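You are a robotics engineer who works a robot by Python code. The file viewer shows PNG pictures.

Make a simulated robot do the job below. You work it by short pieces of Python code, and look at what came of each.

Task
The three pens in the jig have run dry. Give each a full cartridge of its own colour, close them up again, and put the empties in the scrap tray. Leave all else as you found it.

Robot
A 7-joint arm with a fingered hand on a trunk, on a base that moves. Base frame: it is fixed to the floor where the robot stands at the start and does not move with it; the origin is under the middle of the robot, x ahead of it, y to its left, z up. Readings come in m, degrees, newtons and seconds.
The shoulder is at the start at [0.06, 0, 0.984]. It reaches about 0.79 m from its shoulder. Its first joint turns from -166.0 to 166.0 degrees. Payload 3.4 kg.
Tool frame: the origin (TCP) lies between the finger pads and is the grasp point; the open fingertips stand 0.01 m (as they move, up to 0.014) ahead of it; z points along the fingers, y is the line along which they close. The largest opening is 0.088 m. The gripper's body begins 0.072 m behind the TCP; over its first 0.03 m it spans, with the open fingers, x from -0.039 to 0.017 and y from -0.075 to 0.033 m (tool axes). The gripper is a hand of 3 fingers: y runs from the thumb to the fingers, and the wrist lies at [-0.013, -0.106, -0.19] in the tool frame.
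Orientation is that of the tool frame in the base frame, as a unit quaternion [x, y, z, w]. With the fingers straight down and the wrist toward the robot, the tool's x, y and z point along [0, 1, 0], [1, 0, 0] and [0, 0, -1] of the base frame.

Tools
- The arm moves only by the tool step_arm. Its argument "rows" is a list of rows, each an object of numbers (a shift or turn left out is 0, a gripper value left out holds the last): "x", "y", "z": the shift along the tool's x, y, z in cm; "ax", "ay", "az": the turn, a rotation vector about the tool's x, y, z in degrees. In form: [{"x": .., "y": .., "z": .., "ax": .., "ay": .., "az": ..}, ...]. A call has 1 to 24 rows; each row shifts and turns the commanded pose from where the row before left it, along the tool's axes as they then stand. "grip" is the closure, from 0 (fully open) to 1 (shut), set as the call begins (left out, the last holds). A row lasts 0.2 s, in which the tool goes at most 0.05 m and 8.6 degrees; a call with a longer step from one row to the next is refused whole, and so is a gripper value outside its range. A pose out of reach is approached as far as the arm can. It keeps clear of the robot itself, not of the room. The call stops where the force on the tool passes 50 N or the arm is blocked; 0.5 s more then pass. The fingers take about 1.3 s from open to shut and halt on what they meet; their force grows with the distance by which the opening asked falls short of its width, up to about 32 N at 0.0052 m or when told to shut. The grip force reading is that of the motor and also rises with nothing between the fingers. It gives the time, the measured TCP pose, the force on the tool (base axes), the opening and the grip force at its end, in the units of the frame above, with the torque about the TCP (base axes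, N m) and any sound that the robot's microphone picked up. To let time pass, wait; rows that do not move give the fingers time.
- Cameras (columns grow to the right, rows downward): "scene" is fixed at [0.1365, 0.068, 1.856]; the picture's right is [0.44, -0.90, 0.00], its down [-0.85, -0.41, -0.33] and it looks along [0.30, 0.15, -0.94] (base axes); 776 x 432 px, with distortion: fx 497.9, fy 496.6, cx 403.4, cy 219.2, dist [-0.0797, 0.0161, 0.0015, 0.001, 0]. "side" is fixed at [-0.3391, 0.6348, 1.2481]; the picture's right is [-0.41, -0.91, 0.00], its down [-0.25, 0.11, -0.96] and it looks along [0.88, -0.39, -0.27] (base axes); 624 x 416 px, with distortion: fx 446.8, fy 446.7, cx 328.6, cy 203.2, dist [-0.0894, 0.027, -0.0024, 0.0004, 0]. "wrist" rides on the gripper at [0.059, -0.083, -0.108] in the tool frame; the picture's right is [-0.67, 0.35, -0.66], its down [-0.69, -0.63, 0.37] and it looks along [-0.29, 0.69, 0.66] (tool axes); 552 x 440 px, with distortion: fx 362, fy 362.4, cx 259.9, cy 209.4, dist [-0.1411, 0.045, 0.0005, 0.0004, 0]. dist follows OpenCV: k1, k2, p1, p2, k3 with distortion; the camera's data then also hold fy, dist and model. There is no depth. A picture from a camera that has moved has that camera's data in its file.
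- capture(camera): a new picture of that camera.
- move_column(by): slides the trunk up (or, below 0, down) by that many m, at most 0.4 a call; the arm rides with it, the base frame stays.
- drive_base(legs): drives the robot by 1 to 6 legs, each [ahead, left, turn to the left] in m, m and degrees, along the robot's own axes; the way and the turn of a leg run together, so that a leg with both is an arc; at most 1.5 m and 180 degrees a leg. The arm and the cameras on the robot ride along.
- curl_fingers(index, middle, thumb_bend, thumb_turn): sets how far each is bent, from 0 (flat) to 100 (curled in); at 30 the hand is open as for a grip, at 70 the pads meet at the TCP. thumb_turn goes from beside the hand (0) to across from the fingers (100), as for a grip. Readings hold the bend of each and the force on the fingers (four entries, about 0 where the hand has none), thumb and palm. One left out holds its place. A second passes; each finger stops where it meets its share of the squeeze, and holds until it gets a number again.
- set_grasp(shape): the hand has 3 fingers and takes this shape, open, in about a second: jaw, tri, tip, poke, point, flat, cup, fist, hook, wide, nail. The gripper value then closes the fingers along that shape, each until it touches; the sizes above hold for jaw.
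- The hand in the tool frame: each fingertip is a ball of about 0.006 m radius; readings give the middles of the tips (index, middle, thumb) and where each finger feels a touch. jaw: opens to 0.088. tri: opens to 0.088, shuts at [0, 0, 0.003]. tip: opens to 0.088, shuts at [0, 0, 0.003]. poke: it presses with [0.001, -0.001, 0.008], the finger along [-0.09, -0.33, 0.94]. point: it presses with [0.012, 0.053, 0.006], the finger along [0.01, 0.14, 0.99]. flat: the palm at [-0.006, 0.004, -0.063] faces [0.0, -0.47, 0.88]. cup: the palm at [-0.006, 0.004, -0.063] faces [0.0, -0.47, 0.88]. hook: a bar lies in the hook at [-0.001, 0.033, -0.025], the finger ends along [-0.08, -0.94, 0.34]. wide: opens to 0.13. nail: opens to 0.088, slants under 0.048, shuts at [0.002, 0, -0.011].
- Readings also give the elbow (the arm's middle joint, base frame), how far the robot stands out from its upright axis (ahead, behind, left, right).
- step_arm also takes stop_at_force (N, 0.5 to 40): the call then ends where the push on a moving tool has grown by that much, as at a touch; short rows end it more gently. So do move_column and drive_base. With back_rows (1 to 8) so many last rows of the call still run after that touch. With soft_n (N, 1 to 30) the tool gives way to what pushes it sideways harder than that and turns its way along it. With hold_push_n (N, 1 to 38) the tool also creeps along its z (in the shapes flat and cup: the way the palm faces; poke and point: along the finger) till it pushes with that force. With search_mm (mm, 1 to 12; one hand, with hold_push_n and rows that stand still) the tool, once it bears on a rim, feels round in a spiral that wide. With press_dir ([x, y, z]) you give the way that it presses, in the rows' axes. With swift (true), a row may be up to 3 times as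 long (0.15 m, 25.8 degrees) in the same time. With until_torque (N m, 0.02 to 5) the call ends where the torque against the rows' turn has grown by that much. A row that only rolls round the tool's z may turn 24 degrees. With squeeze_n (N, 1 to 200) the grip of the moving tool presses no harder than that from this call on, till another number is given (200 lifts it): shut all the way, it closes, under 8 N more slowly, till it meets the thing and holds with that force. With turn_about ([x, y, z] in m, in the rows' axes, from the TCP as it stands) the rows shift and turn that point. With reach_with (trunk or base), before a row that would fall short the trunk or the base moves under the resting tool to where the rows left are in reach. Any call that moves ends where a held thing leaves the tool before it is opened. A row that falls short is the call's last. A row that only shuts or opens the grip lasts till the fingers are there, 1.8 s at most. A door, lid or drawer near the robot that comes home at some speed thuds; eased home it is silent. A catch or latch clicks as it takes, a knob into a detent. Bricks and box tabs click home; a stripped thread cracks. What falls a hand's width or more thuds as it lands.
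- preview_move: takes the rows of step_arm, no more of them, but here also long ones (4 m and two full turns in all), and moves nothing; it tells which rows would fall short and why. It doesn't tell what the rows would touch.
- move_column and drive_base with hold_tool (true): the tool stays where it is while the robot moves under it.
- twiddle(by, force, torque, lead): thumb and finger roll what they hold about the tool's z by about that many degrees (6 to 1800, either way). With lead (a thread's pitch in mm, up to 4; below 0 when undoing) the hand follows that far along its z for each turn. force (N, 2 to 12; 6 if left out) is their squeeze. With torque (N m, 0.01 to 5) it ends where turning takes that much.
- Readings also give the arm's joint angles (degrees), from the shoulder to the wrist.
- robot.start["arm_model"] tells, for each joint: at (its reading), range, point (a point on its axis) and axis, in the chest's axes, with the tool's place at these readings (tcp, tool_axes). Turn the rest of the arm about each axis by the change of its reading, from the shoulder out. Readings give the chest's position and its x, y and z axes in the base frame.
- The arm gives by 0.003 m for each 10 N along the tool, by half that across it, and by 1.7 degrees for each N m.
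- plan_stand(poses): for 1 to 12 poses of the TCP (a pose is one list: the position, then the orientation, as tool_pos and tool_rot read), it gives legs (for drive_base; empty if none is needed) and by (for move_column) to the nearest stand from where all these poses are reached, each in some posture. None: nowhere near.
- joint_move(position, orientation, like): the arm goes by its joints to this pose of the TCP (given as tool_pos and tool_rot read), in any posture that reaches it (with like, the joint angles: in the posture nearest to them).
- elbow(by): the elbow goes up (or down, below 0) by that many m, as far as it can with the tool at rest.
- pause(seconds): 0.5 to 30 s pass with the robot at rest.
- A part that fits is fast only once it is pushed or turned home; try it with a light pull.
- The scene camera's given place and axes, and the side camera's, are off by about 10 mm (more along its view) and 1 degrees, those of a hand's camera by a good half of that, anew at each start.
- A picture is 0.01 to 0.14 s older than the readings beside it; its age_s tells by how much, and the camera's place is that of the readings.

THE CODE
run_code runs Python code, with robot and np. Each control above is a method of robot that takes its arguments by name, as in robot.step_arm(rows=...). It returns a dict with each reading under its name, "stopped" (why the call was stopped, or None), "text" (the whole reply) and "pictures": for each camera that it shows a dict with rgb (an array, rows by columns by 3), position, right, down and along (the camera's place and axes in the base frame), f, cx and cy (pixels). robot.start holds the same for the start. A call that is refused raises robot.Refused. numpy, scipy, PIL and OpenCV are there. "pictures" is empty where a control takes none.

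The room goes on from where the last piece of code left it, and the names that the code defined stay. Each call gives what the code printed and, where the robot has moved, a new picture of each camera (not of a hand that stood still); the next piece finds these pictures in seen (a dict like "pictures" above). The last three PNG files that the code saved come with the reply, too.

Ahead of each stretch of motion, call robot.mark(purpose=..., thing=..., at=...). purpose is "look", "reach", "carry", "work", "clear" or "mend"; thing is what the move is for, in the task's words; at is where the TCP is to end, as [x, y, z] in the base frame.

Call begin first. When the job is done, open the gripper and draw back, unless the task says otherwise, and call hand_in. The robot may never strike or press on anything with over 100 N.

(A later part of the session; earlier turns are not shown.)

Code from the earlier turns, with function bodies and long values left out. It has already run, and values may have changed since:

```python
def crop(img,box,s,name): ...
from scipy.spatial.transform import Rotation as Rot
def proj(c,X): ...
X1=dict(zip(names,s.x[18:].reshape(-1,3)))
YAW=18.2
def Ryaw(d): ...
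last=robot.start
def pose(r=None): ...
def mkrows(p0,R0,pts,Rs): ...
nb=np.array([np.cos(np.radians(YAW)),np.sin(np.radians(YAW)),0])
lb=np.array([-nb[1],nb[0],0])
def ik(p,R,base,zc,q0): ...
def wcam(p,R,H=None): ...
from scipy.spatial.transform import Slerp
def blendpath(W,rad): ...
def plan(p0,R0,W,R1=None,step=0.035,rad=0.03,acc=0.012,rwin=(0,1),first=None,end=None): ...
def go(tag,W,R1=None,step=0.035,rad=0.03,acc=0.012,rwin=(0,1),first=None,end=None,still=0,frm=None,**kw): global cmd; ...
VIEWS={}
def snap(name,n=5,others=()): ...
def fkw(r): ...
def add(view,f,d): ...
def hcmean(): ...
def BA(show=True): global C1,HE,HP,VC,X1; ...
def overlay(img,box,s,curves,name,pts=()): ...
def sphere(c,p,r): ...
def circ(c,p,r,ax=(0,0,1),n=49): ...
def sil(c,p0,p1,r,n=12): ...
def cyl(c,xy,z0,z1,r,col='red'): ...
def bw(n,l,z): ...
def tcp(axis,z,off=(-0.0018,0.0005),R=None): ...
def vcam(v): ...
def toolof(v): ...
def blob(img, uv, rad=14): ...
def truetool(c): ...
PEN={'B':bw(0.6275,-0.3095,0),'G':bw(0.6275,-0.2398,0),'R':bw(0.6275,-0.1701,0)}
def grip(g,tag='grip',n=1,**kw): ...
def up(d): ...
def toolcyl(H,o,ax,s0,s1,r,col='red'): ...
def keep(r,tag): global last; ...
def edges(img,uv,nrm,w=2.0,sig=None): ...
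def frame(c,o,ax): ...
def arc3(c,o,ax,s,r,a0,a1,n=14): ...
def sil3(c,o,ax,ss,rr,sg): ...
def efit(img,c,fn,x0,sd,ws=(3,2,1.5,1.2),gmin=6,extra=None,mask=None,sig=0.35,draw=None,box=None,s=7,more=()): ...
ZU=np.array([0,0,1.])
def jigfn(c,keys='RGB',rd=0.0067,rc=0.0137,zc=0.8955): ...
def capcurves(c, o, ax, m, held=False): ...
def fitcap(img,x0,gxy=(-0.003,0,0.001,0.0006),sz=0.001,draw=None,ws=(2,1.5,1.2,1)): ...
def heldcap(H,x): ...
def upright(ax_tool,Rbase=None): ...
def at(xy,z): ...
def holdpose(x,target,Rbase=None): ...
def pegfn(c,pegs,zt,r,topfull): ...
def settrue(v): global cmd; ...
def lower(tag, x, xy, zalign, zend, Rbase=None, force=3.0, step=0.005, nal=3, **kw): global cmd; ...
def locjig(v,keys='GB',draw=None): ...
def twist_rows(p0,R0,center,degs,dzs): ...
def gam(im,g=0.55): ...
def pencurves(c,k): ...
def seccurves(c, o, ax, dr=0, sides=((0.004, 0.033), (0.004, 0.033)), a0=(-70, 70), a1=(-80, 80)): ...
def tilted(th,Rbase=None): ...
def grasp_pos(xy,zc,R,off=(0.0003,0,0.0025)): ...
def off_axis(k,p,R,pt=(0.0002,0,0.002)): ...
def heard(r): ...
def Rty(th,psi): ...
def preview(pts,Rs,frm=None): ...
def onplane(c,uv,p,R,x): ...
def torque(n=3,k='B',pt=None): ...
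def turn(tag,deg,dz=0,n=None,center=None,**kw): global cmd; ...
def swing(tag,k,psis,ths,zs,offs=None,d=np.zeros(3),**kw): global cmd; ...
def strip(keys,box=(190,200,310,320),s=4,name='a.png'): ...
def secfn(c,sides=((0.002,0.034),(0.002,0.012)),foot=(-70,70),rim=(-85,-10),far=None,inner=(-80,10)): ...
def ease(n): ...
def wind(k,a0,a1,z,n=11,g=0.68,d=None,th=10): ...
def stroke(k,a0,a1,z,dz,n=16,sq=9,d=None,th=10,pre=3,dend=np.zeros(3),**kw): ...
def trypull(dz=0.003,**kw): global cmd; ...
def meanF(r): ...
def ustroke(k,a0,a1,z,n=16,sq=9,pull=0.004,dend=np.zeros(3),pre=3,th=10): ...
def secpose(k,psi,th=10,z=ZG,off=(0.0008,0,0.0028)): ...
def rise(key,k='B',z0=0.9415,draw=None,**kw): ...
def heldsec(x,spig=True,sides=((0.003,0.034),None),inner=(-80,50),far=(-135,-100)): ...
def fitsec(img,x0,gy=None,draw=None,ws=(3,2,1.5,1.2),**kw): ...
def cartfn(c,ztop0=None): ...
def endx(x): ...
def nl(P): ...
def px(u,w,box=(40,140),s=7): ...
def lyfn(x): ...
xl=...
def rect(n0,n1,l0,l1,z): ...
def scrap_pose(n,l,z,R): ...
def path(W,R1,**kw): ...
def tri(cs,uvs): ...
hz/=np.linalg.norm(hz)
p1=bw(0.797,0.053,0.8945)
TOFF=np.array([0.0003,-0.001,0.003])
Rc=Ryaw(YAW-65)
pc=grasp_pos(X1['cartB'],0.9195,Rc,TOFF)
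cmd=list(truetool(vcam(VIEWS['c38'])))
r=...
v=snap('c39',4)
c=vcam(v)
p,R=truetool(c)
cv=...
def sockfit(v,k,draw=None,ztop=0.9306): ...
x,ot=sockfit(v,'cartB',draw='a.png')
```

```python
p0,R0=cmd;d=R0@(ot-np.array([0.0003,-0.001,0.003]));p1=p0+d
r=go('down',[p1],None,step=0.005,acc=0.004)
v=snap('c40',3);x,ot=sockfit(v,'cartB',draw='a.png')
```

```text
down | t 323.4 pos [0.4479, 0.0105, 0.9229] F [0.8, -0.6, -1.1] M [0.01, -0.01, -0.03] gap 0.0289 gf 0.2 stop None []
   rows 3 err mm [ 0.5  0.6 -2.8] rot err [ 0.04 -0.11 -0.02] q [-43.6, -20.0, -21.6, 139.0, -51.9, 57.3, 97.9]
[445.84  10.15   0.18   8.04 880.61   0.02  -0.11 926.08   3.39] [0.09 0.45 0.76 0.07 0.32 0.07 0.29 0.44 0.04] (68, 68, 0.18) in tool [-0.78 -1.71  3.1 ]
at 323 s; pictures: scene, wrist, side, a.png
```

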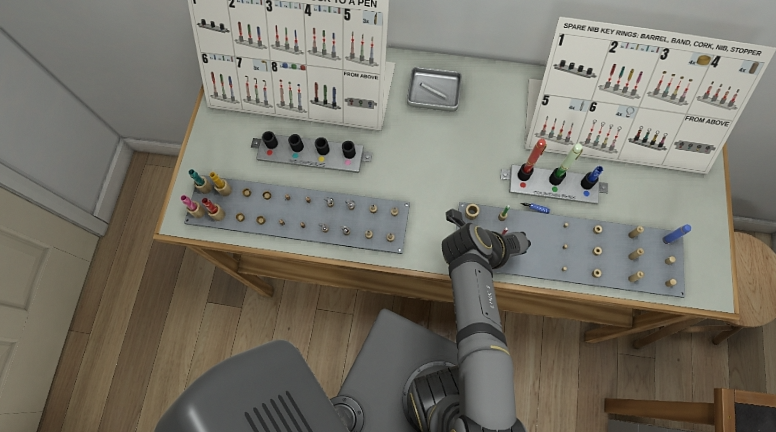

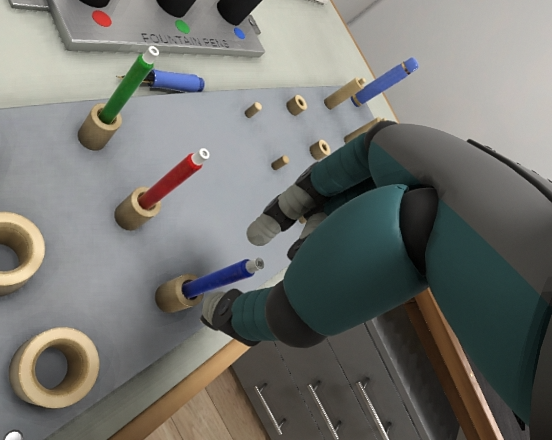

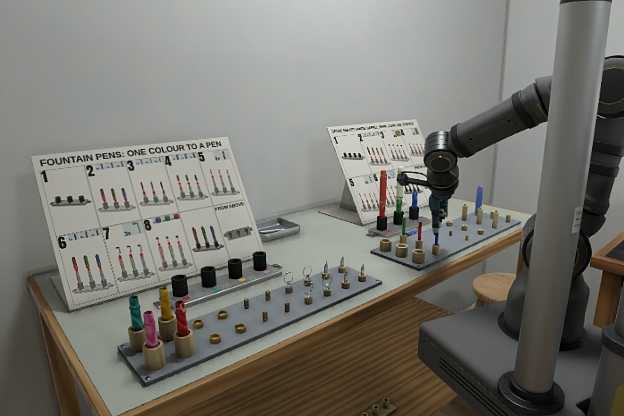

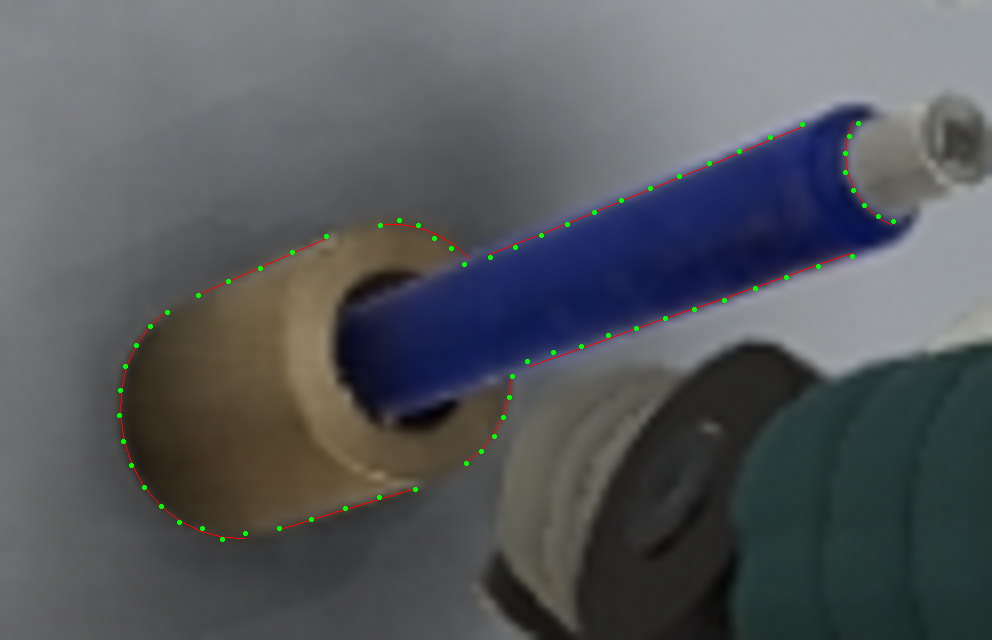

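```python
p0,R0=cmd;p1=p0+R0@np.array([-0.0008,-0.0004,0])
r=keep(robot.step_arm(rows=mkrows(p0,R0,[p1],[R0])+[dict(x=0)]*7,grip=1,squeeze_n=3),'grip');cmd=[p1,R0]
print(r['fingertips'],r['finger forces'],r.get('touch'))
def cartheld(x,s0=0.02,s1=0.058):
    # x: point on the axis at tool z = 3 mm, slopes, distance to the foot, radius
    o=np.array([x[0],x[1],0.003]);ax=np.array([x[2],x[3],1.]);ss=np.linspace(s0,s1,14)
    return [sil3(HE,o,ax,np.linspace(0.004,s1,20),x[5],1),sil3(HE,o,ax,ss,x[5],-1)]+([arc3(HE,o,ax,x[4],x[5]-0.0003,-70,70,10)] if s1>0.05 else [])
v=snap('c41',3)
cv=[(proj(HE,q),'red') for q in cartheld([0.0003,-0.001,0,0,0.0605,0.0035],s1=0.036)]
overlay(v['img'],(140,220,300,340),7,cv,'a.png')
```

```text
grip | t 326.3 pos [0.4478, 0.0105, 0.9233] F [0.3, -0.3, 1.4] M [0.03, -0.03, -0.04] gap 0.0001 gf 3.7 stop None ['mean force: [0.11, -0.03, 0.61]']
[[0.0006, 0.006, 0.0042], [-0.0068, -0.0029, -0.0447], [0.0004, -0.0091, 0.0035]] [3.7, 0.0, 0.0, 0.1, 3.8, 0.0] [[0.0011, 0.003, 0.0037], None, [0.0013, -0.0039, 0.0031]]
at 326 s; pictures: scene, wrist, side, a.png
```

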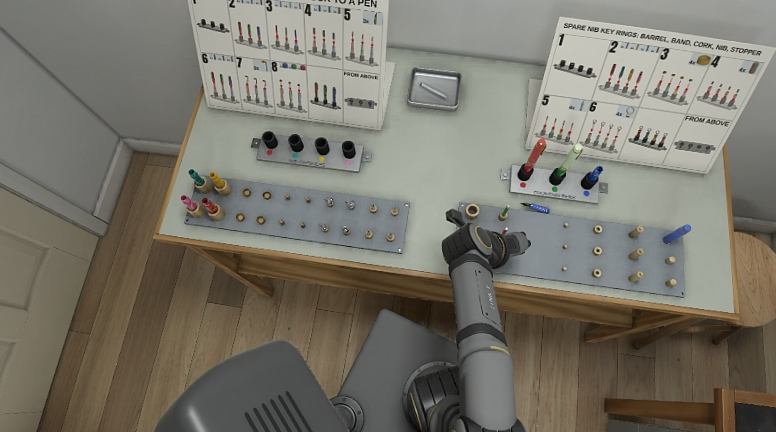

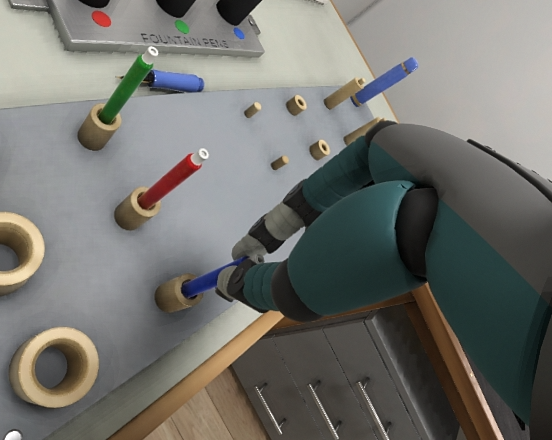

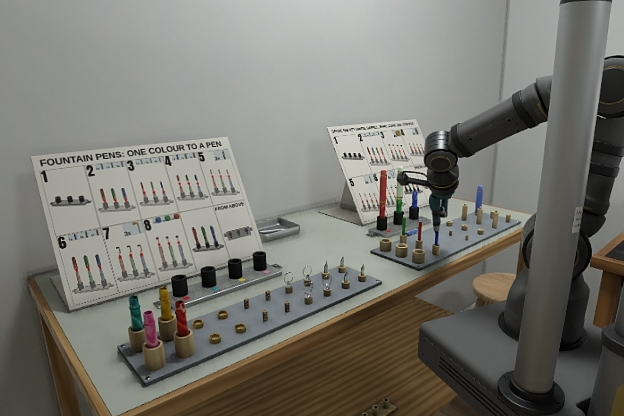

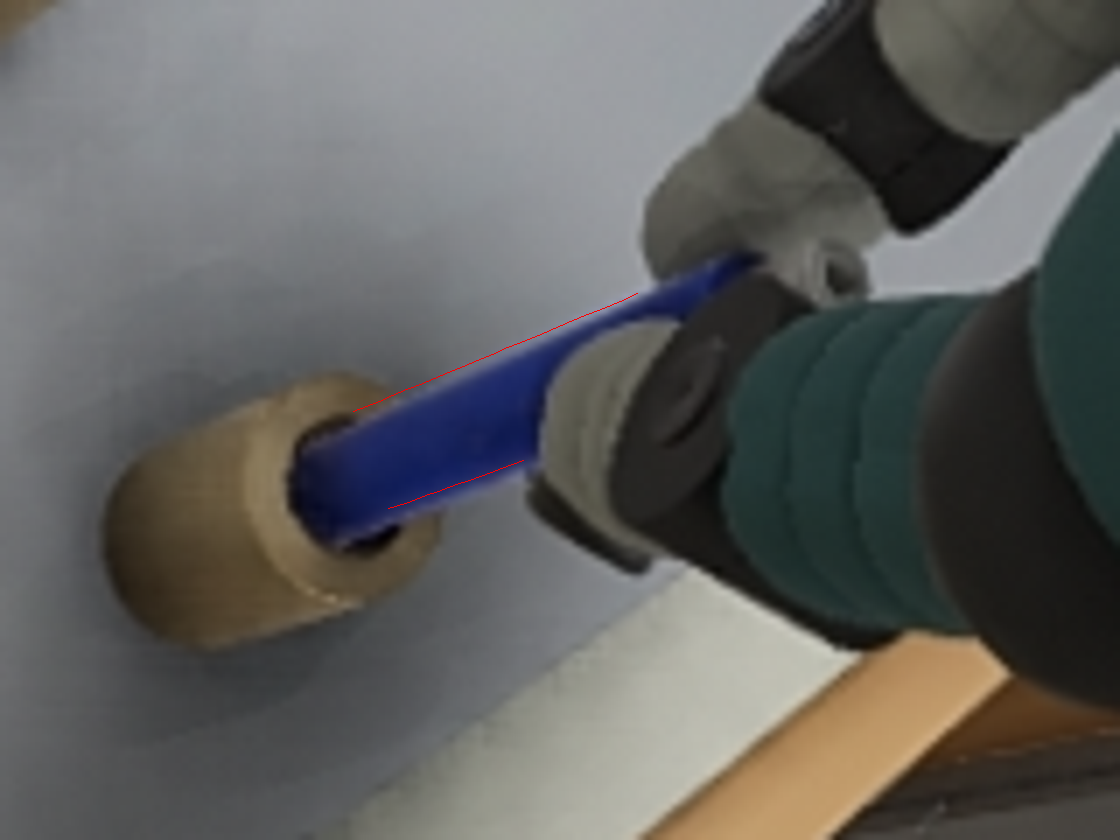

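```python
Rp=Ryaw(YAW-10)
ph=at(PEN['B'],0.951)-Rp@np.array([-0.0004,-0.0013,0.0635])
robot.mark(purpose='carry',thing='full blue cartridge',at=(ph-[0,0,0.063]).round(4).tolist())
cmd=[truetool(vcam(v))[0],cmd[1]]
def golift(tag,ds,W,R1,step=0.04,rad=0.04,acc=0.01,rwin=(0.05,0.9),end=0.005,**kw):
    global cmd
    pts0=[cmd[0]+[0,0,d] for d in ds];v0=ds[-1]-ds[-2]
    pts,Rs=plan(pts0[-1],cmd[1],[pts0[-1]+[0,0,v0*1.2]]+W,R1,step,rad,acc,rwin,v0+0.003,end)
    rows=mkrows(cmd[0],cmd[1],pts0+list(pts),[cmd[1]]*len(ds)+list(Rs))
    r=keep(robot.step_arm(rows=rows,**kw),tag);cmd=[pts[-1],Rs[-1]]
    if r['stopped']: cmd=list(pose(r))
    print('   rows',len(rows),r['fingertips'],r['finger forces'],r['joint angles']);return r
r=golift('toPen',(0.004,0.012,0.024),[ph-0.05*nb+0.035*lb+[0,0,0.004],ph],Rp)
v=snap('c42',4,others=('side',));p,R=locjig(v,'GB')
xc,err,q=efit(v['img'],HE,cartheld,[-0.0004,-0.0013,0,0,0.0605,0.0035],[.0008,.0005,.05,.015,.0008,.0001],ws=(4,3,2,1.5,1.2),draw='a.png',box=(130,240,290,340),s=7)
print((xc*1000).round(2),(err*1000).round(2),q)
crop(v['side'],(385,135,445,225),11,'s.png')
```

```text
toPen | t 330.2 pos [0.6941, -0.0979, 1.0136] F [0.2, 0.0, -0.4] M [-0.01, 0.02, 0.0] gap 0.0005 gf 3.4 stop None []
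   rows 15 [[0.0006, 0.006, 0.0042], [-0.0068, -0.0029, -0.0447], [-0.0001, -0.0077, 0.0037]] [3.7, 0.0, 0.0, 0.0, 3.7, 0.0] [-14.5, 34.5, -48.9, 68.3, 51.0, 59.2, -45.5]
loc [ 0.52  1.3   0.41 -0.    0.02] (65, 96, 0.07) true [ 0.6925 -0.0987  1.0143] true-cmd [-1.55 -1.21 -0.16] [-0.02 -0.4  -0.22]
[  0.7   -1.81 -11.21 -44.97  61.59   3.43] [0.26 0.42 5.26 8.51 0.74 0.03] (44, 44, 0.1)
at 330 s; pictures: scene, wrist, side, a.png, s.png
```

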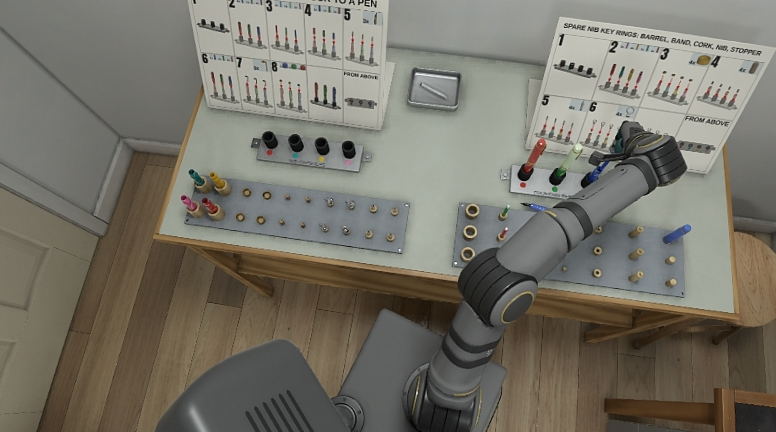

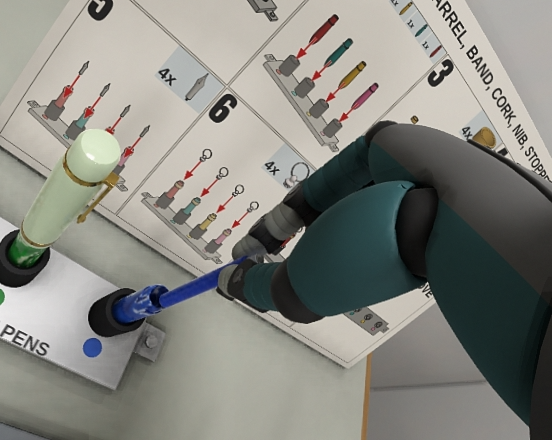

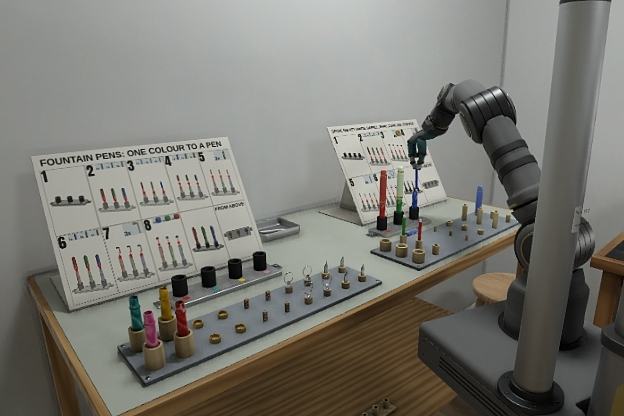

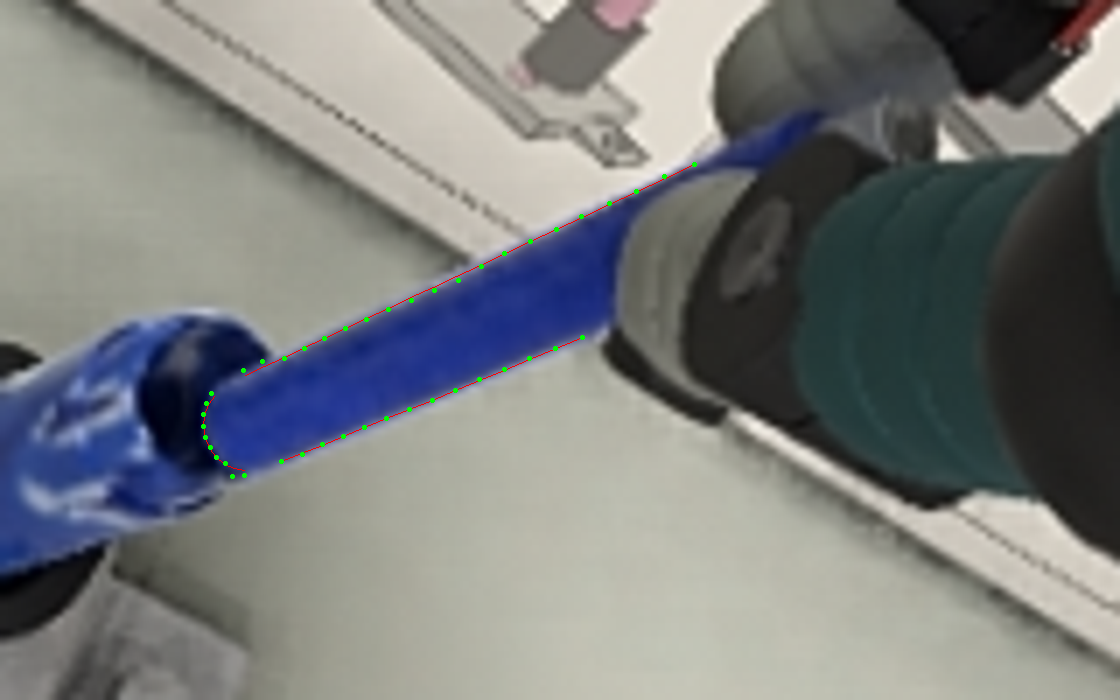

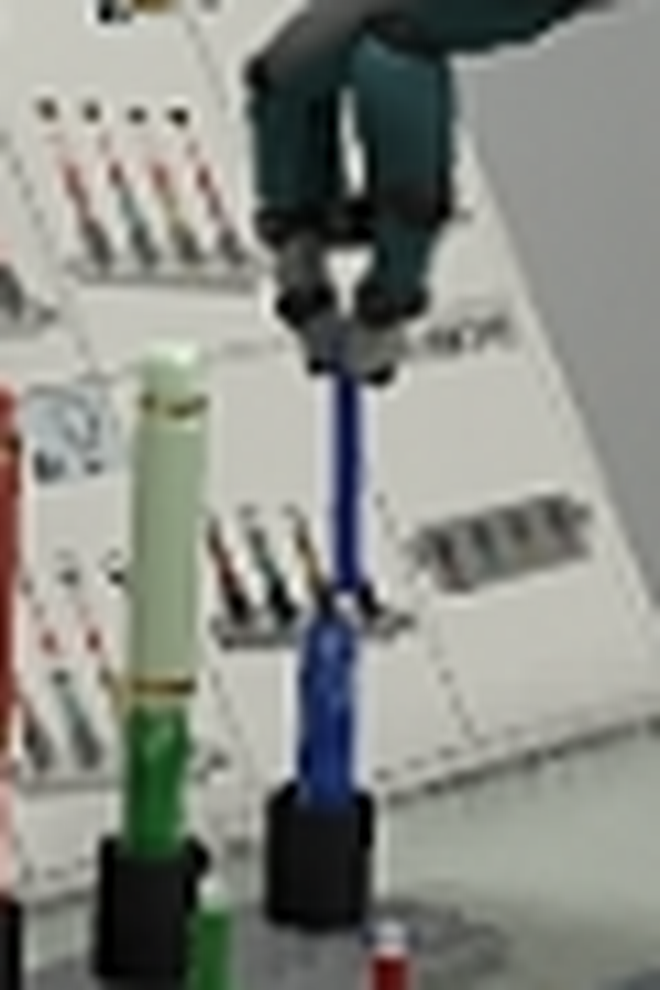

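```python
def cartx(xc): return np.array([xc[0]+xc[2]*xc[4],xc[1]+xc[3]*xc[4],0.003+xc[4],-xc[2],-xc[3]])
def where(v,x,k):
    p,R=truetool(v['true']);e=p+R@x[:3];a=R@np.array([x[3],x[4],-1.])
    print('end off axis mm',((e-at(PEN[k],0.941))*1000).round(2),'lean deg',np.degrees(a[:2]/a[2]).round(2));return e
def align(tag,x,xy,z,Rbase,v,n=3,**kw):
    global cmd
    cmd=list(truetool(v['true']))
    pa,R1=holdpose(x,at(xy,z),Rbase);p0,R0=cmd;u=np.array([0.45,0.85,1.0]);w=np.array([0.25,0.65,1.0])
    pts=[np.r_[p0[:2]+(pa[:2]-p0[:2])*a,p0[2]+(pa[2]-p0[2])*b] for a,b in zip(u,w)]
    Rs=list(Slerp([0,1],Rot.from_matrix([R0,R1]))(u).as_matrix())
    r=keep(robot.step_arm(rows=mkrows(p0,R0,pts,Rs),**kw),tag);cmd=[pa,R1];return r
where(v,cartx(xc),'B')
r=align('align',cartx(xc),PEN['B'],0.9445,Rp,v)
v=snap('c43',3,others=('side',));p,R=locjig(v,'GB')
xc,err,q=efit(v['img'],HE,cartheld,xc,[.0005,.0005,.02,.01,.0005,.0001],draw='a.png',box=(130,240,290,340),s=7);print((xc*1000).round(2),q)
where(v,cartx(xc),'B')
crop(v['side'],(385,135,445,225),11,'s.png')
```

```text
end off axis mm [-4.4  -1.28  8.72] lean deg [2.06 1.01]
align | t 331.2 pos [0.6973, -0.0973, 1.0082] F [0.1, 0.2, 0.0] M [0.0, -0.05, -0.06] gap 0.0005 gf 2.5 stop None []
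loc [ 0.04  1.14 -0.54  0.01  0.04] (59, 96, 0.07) true [ 0.694  -0.0985  1.0084] true-cmd [-0.52  0.04 -0.8 ] [ 0.18  0.4  -0.09]
[  0.81  -1.8  -14.79 -48.43  61.63   3.41] (44, 44, 0.1)
end off axis mm [-1.16  0.11  2.67] lean deg [0.57 0.05]
at 331 s; pictures: scene, wrist, side, a.png, s.png
```

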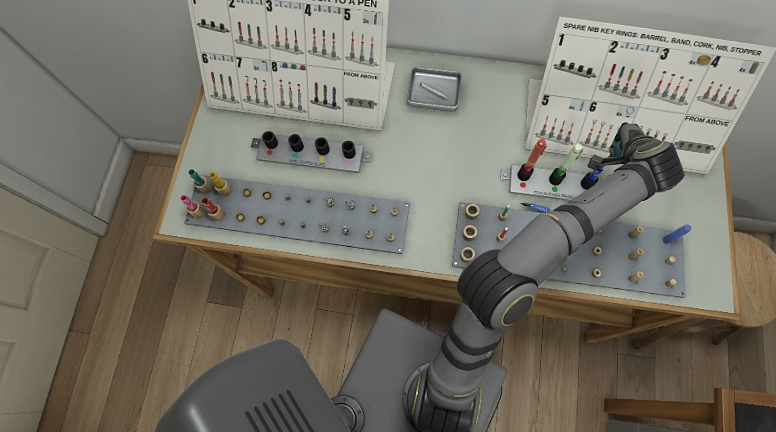

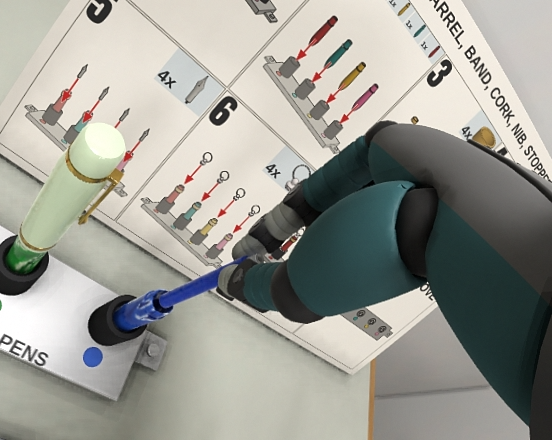

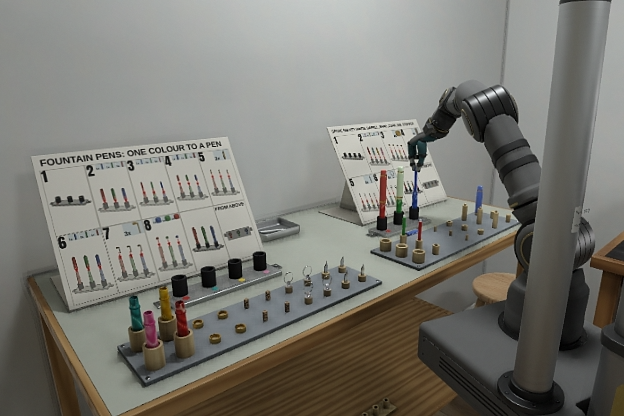

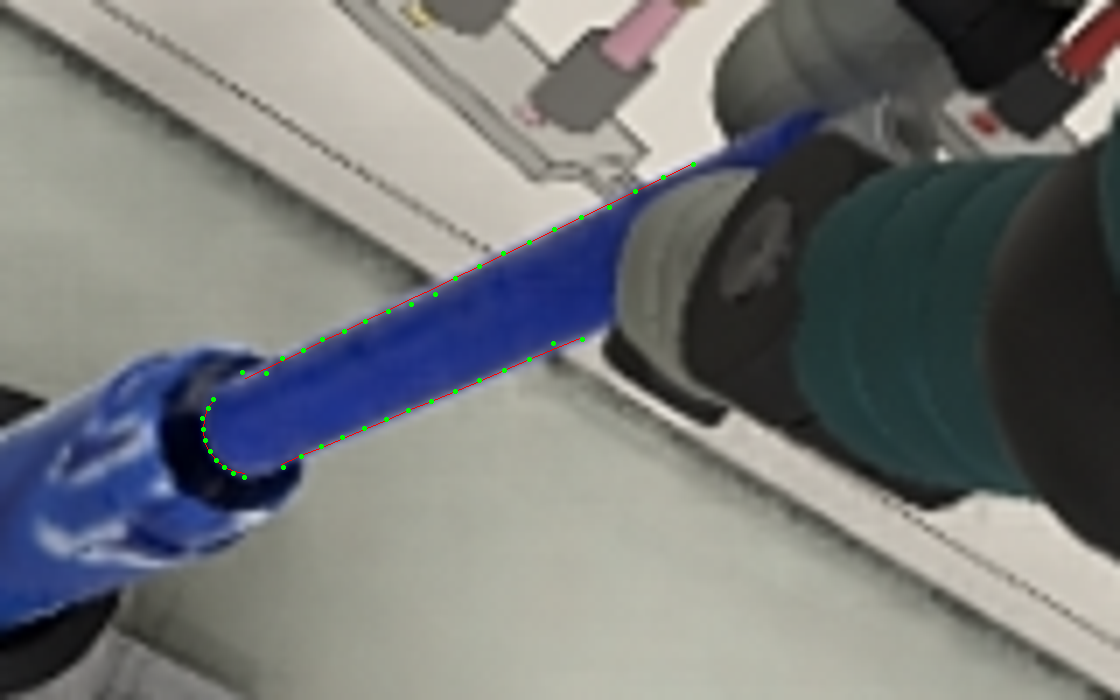

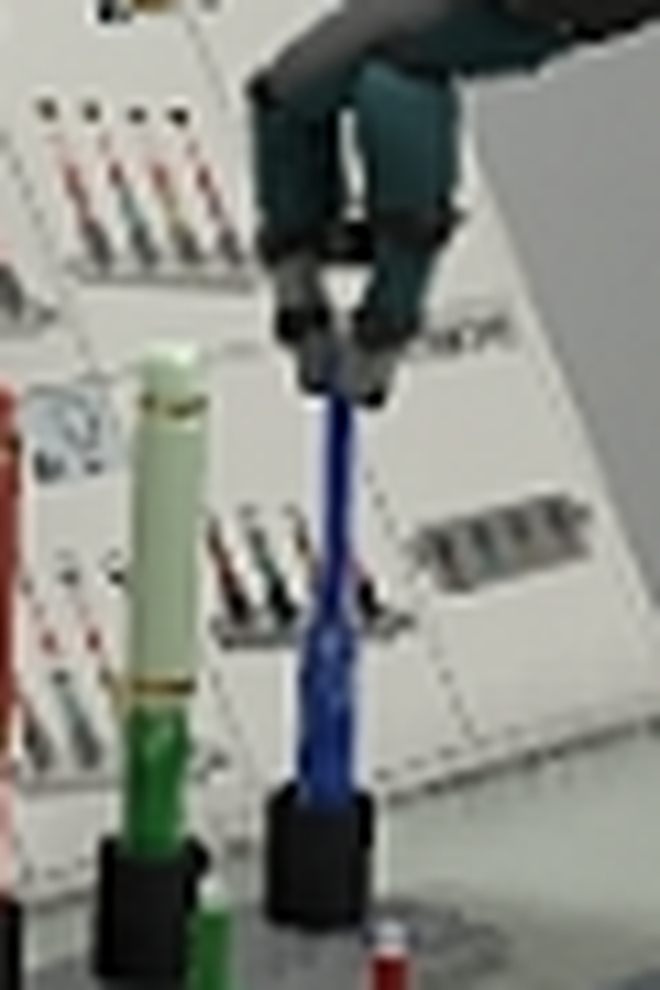

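```python
p0,R0=cmd;ds=np.linspace(0,0.0565,13)[1:]
pts=[p0+[0.0008,0,-d] for d in ds]
r=keep(robot.step_arm(rows=mkrows(p0,R0,pts,[R0]*len(pts)),stop_at_force=3),'insert');cmd=[pts[-1],R0]
if r['stopped']: cmd=list(pose(r))
print(r['fingertips'],r['finger forces'])
v=snap('c44',3);p,R=locjig(v,'GB');c=v['true']
cv=[(circ(c,at(PEN['B'],0.941),.0066),'red'),(circ(c,at(PEN['B'],0.9535),.0036),'lime'),(circ(c,at(PEN['B'],0.9595),.0022),'cyan')]
overlay(v['img'],(190,210,300,320),9,cv,'b.png')
```

```text
insert | t 334.0 pos [0.6956, -0.0979, 0.9524] F [-0.9, 0.5, 0.1] M [-0.03, -0.01, 0.02] gap 0.0005 gf 2.9 stop None []
[[0.0006, 0.006, 0.0042], [-0.0068, -0.0029, -0.0447], [-0.0001, -0.0077, 0.0037]] [3.7, 0.0, 0.0, 0.0, 4.0, 0.0]
loc [-0.06  0.37 -0.98  0.05  0.04] (81, 96, 0.08) true [ 0.6945 -0.0981  0.9532] true-cmd [-0.82  0.45  0.49] [-0.01  0.29  0.02]
at 334 s; pictures: scene, wrist, side, b.png
```

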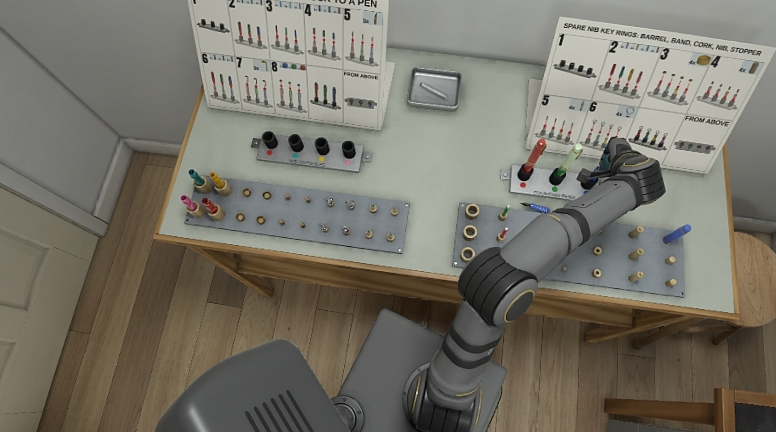

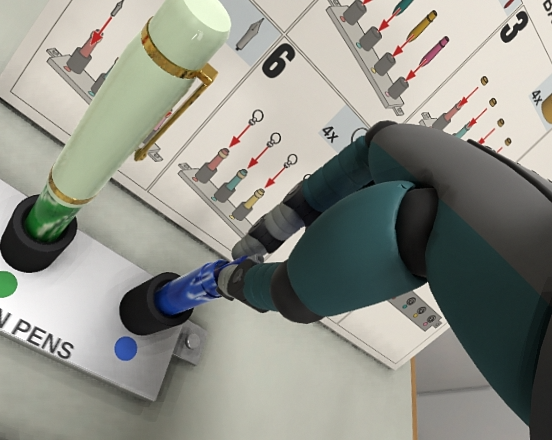

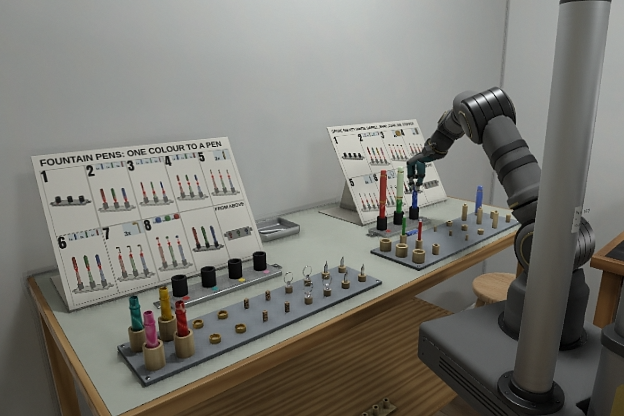

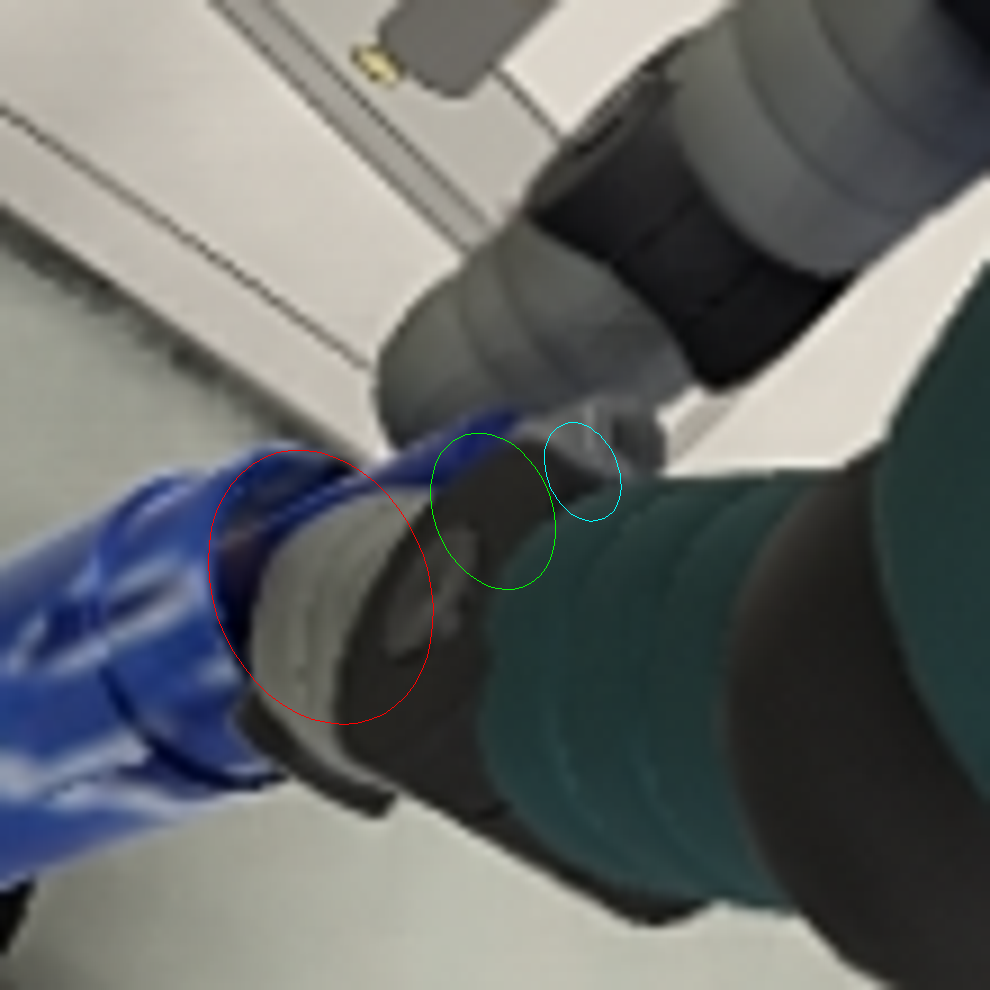

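```python
p0,R0=cmd;pts=[p0+[-0.0004,0,-0.0017],p0+[-0.0006,0,-0.0032]]
r=keep(robot.step_arm(rows=mkrows(p0,R0,pts,[R0]*2)+[dict(x=0)]*2),'seat');cmd=[pts[-1],R0];print(r['finger forces'])
robot.mark(purpose='clear',thing='full blue cartridge',at=(cmd[0]+[0,0,0.02]).round(4).tolist())
p0=cmd[0];pts=[p0,p0+[0,0,0.001],p0+[0,0,0.008],p0+[0,0,0.018],p0+[0,0,0.025]]
r=keep(robot.step_arm(rows=mkrows(p0,R0,pts,[R0]*5),grip=0.62),'open');cmd=[pts[-1],R0]
v=snap('c45',3);p,R=locjig(v,'GB');c=v['true']
cv=[(circ(c,at(PEN['B'],0.941),.0066),'red'),(circ(c,at(PEN['B'],0.9535),.0036),'lime'),(circ(c,at(PEN['B'],0.9595),.0022),'cyan')]
overlay(v['img'],(150,240,260,350),9,cv,'b.png')
```

```text
seat | t 334.9 pos [0.6951, -0.0966, 0.9491] F [-0.4, -1.3, 1.8] M [0.03, -0.02, 0.0] gap 0.001 gf 3.3 stop None ['mean force: [-0.5, 0.52, 1.47]']
[4.0, 0.1, 0.0, 0.1, 4.2, 0.0]
open | t 337.3 pos [0.6946, -0.0972, 0.9726] F [-1.0, -0.2, 0.0] M [0.0, 0.02, -0.03] gap 0.0329 gf 0.2 stop None []
loc [ 1.26  1.39 -0.79  0.03  0.04] (72, 96, 0.06) true [ 0.694  -0.0984  0.9734] true-cmd [-0.76  0.16 -1.08] [ 0.11  0.33 -0.03]
at 337 s; pictures: scene, wrist, side, b.png
```

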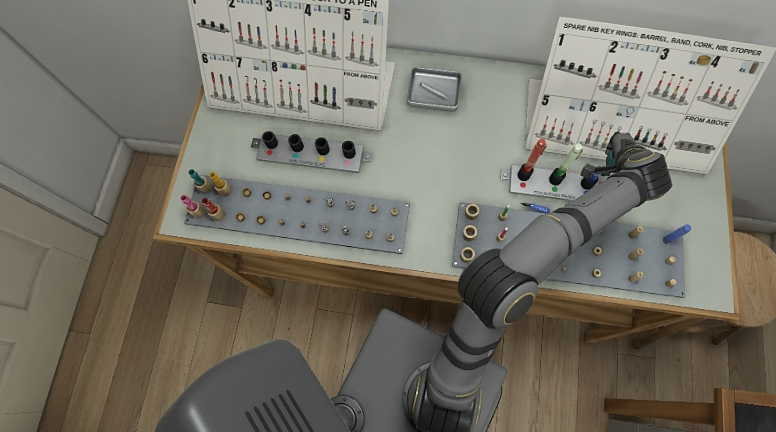

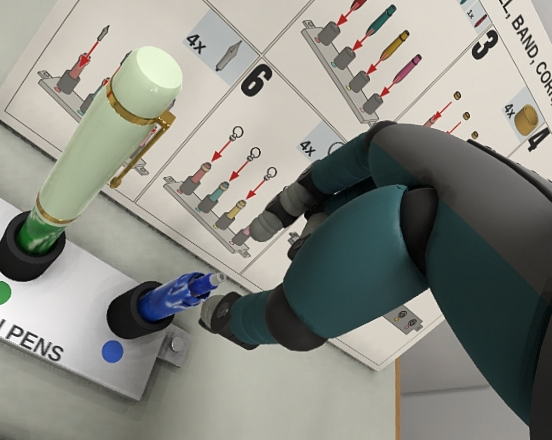

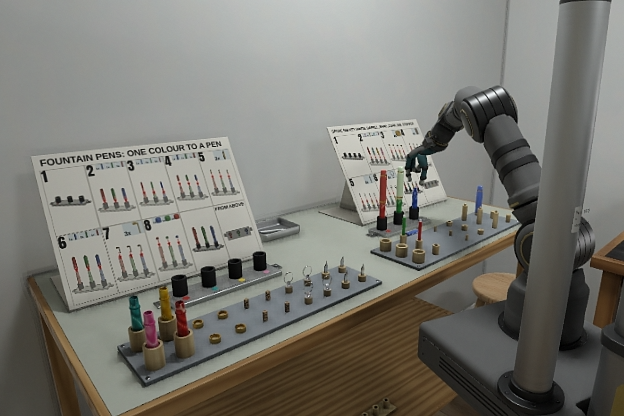

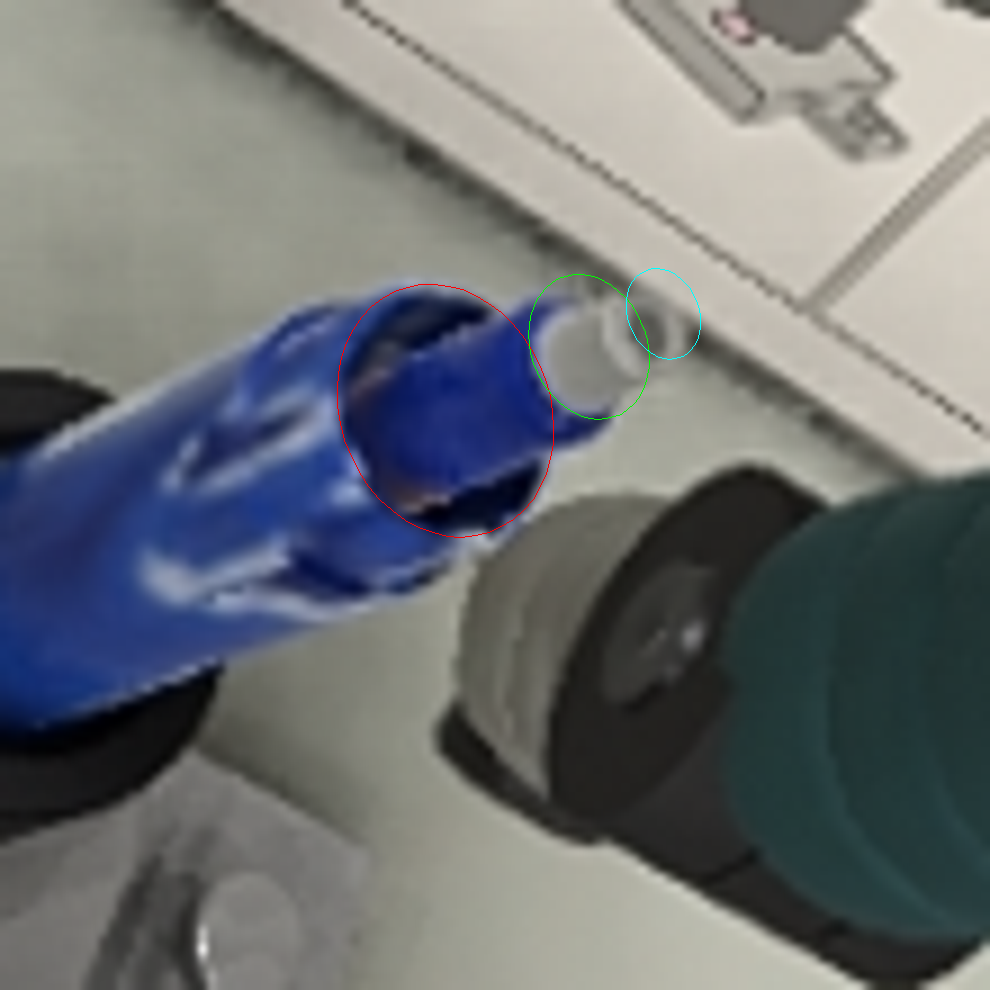

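```python
cmd=list(truetool(v['true']))
Rq=Ryaw(YAW-93)@Rot.from_euler('x',2,degrees=True).as_matrix()
IDX=np.array([0.0,0.049,0.002])
print('thumb-index height',((Rq@np.array([0,-0.049,0.0005]))[2]-(Rq@IDX)[2]).round(4))
if (Rq@np.array([0,-0.049,0.002]))[2]<(Rq@IDX)[2]: Rq=Ryaw(YAW-93)@Rot.from_euler('x',-2,degrees=True).as_matrix()
pq=bw(0.555,-0.245,0.876)-Rq@IDX
robot.mark(purpose='mend',thing='blue pen section',at=(pq-[0,0,0.016]).round(4).tolist())
W_=[cmd[0]+[0,0,0.04],bw(0.565,-0.29,1.04),np.r_[pq[:2],1.02],pq]
pts,Rs=plan(cmd[0],cmd[1],W_,Rq,0.04,0.04,0.011,(0.1,0.58),None,0.006)
print(np.c_[nl(pts).T,pts[:,2],[np.degrees(np.arctan2(Q[1,1],Q[0,1]))-YAW for Q in Rs]].round(3))
print(np.array([np.r_[nl(a+Q@np.array([0.059,-0.083,-0.108])),(a+Q@np.array([0.059,-0.083,-0.108]))[2],nl(a+Q@np.array([0,-0.055,0.003]))] for a,Q in zip(pts,Rs)]).round(3))
preview(pts,Rs)
```

```text
thumb-index height 0.0049
[[  0.628  -0.31    0.977 -10.051]
 [  0.628  -0.31    0.985 -10.051]
 [  0.625  -0.309   0.997 -10.051]
 [  0.619  -0.307   1.01  -13.683]
 [  0.609  -0.304   1.02  -21.576]
 [  0.597  -0.3     1.027 -29.466]
 [  0.584  -0.294   1.032 -37.354]
 [  0.574  -0.285   1.034 -45.241]
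 [  0.566  -0.272   1.035 -53.128]
 [  0.563  -0.258   1.033 -61.016]
 [  0.561  -0.244   1.03  -68.905]
 [  0.56   -0.23    1.027 -76.797]
 [  0.559  -0.217   1.021 -84.692]
 [  0.558  -0.206   1.012 -92.589]
 [  0.558  -0.199   0.999 -93.   ]
 [  0.558  -0.196   0.985 -93.   ]
 [  0.558  -0.196   0.97  -93.   ]
 [  0.558  -0.196   0.956 -93.   ]
 [  0.558  -0.196   0.941 -93.   ]
 [  0.558  -0.196   0.927 -93.   ]
 [  0.558  -0.196   0.912 -93.   ]
 [  0.558  -0.196   0.898 -93.   ]
 [  0.558  -0.196   0.888 -93.   ]
 [  0.558  -0.196   0.882 -93.   ]
 [  0.558  -0.196   0.88  -93.   ]]
[[ 0.553 -0.238  1.083  0.574 -0.3  ]
 [ 0.552 -0.238  1.091  0.574 -0.3  ]
 [ 0.549 -0.237  1.102  0.571 -0.3  ]
 [ 0.548 -0.231  1.116  0.565 -0.294]
 [ 0.55  -0.219  1.127  0.558 -0.284]
 [ 0.55  -0.209  1.134  0.549 -0.273]
 [ 0.551 -0.198  1.14   0.54  -0.261]
 [ 0.555 -0.186  1.143  0.535 -0.246]
 [ 0.562 -0.172  1.144  0.534 -0.228]
 [ 0.573 -0.159  1.143  0.536 -0.21 ]
 [ 0.586 -0.148  1.14   0.542 -0.193]
 [ 0.598 -0.138  1.138  0.548 -0.176]
 [ 0.61  -0.132  1.132  0.554 -0.162]
 [ 0.621 -0.129  1.123  0.561 -0.151]
 [ 0.621 -0.123  1.11   0.561 -0.144]
 [ 0.621 -0.12   1.096  0.56  -0.141]
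 [ 0.621 -0.12   1.081  0.56  -0.141]
 [ 0.621 -0.12   1.067  0.56  -0.141]
 [ 0.621 -0.12   1.052  0.56  -0.141]
 [ 0.621 -0.12   1.038  0.56  -0.141]
 [ 0.621 -0.12   1.023  0.56  -0.141]
 [ 0.621 -0.12   1.009  0.56  -0.141]
 [ 0.621 -0.12   0.999  0.56  -0.141]
 [ 0.621 -0.12   0.993  0.56  -0.141]
 [ 0.621 -0.12   0.991  0.56  -0.141]]
Traceback (most recent call last):
  File "code126", line 12, in <module>
    preview(pts,Rs)
    ~~~~~~~^^^^^^^^
  File "code78", line 12, in preview
    r=robot.preview_move(rows=mkrows(p0,R0,pts,Rs));print(r['text'])
Refused: the rows must be a list of 1 to 24 entries
at 337 s; pictures: none, as the robot has not moved
```

```python
W_=[cmd[0]+[0,0,0.02],bw(0.57,-0.285,1.005),np.r_[pq[:2],0.995],pq]
pts,Rs=plan(cmd[0],cmd[1],W_,Rq,0.04,0.035,0.011,(0.0,0.62),None,0.006)
print(len(pts),np.array([np.r_[nl(a+Q@np.array([0.059,-0.083,-0.108])),(a+Q@np.array([0.059,-0.083,-0.108]))[2]] for a,Q in zip(pts,Rs)]).round(3)[8:16])
r=keep(robot.step_arm(rows=mkrows(cmd[0],cmd[1],pts,Rs),grip=0),'toChannel');cmd=[pts[-1],Rs[-1]]
print(r['fingertips'],r['joint angles'])
v=snap('c46',3,others=('side',));c=vcam(v)
cv=[(proj(c,q),'red') for q in lyfn(xl)]
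overlay(v['img'],(0,0,552,440),2,cv,'a.png');crop(v['side'],(340,130,460,250),8,'s.png')
```

```text
20 [[ 0.59  -0.141  1.11 ]
 [ 0.602 -0.131  1.108]
 [ 0.613 -0.125  1.101]
 [ 0.621 -0.123  1.088]
 [ 0.621 -0.12   1.073]
 [ 0.621 -0.12   1.057]
 [ 0.621 -0.12   1.042]
 [ 0.621 -0.12   1.026]]
toChannel | t 342.2 pos [0.5919, -0.0117, 0.879] F [-0.5, -0.5, 0.1] M [-0.01, -0.02, -0.03] gap 0.0821 gf 0.0 stop None []
[[-0.0003, 0.0489, 0.0021], [-0.0066, -0.0027, -0.0401], [0.0005, -0.05, 0.0003]] [-67.2, 61.9, -85.1, 98.7, 33.8, 59.2, 56.6]
at 342 s; pictures: scene, wrist, side, a.png, s.png
```

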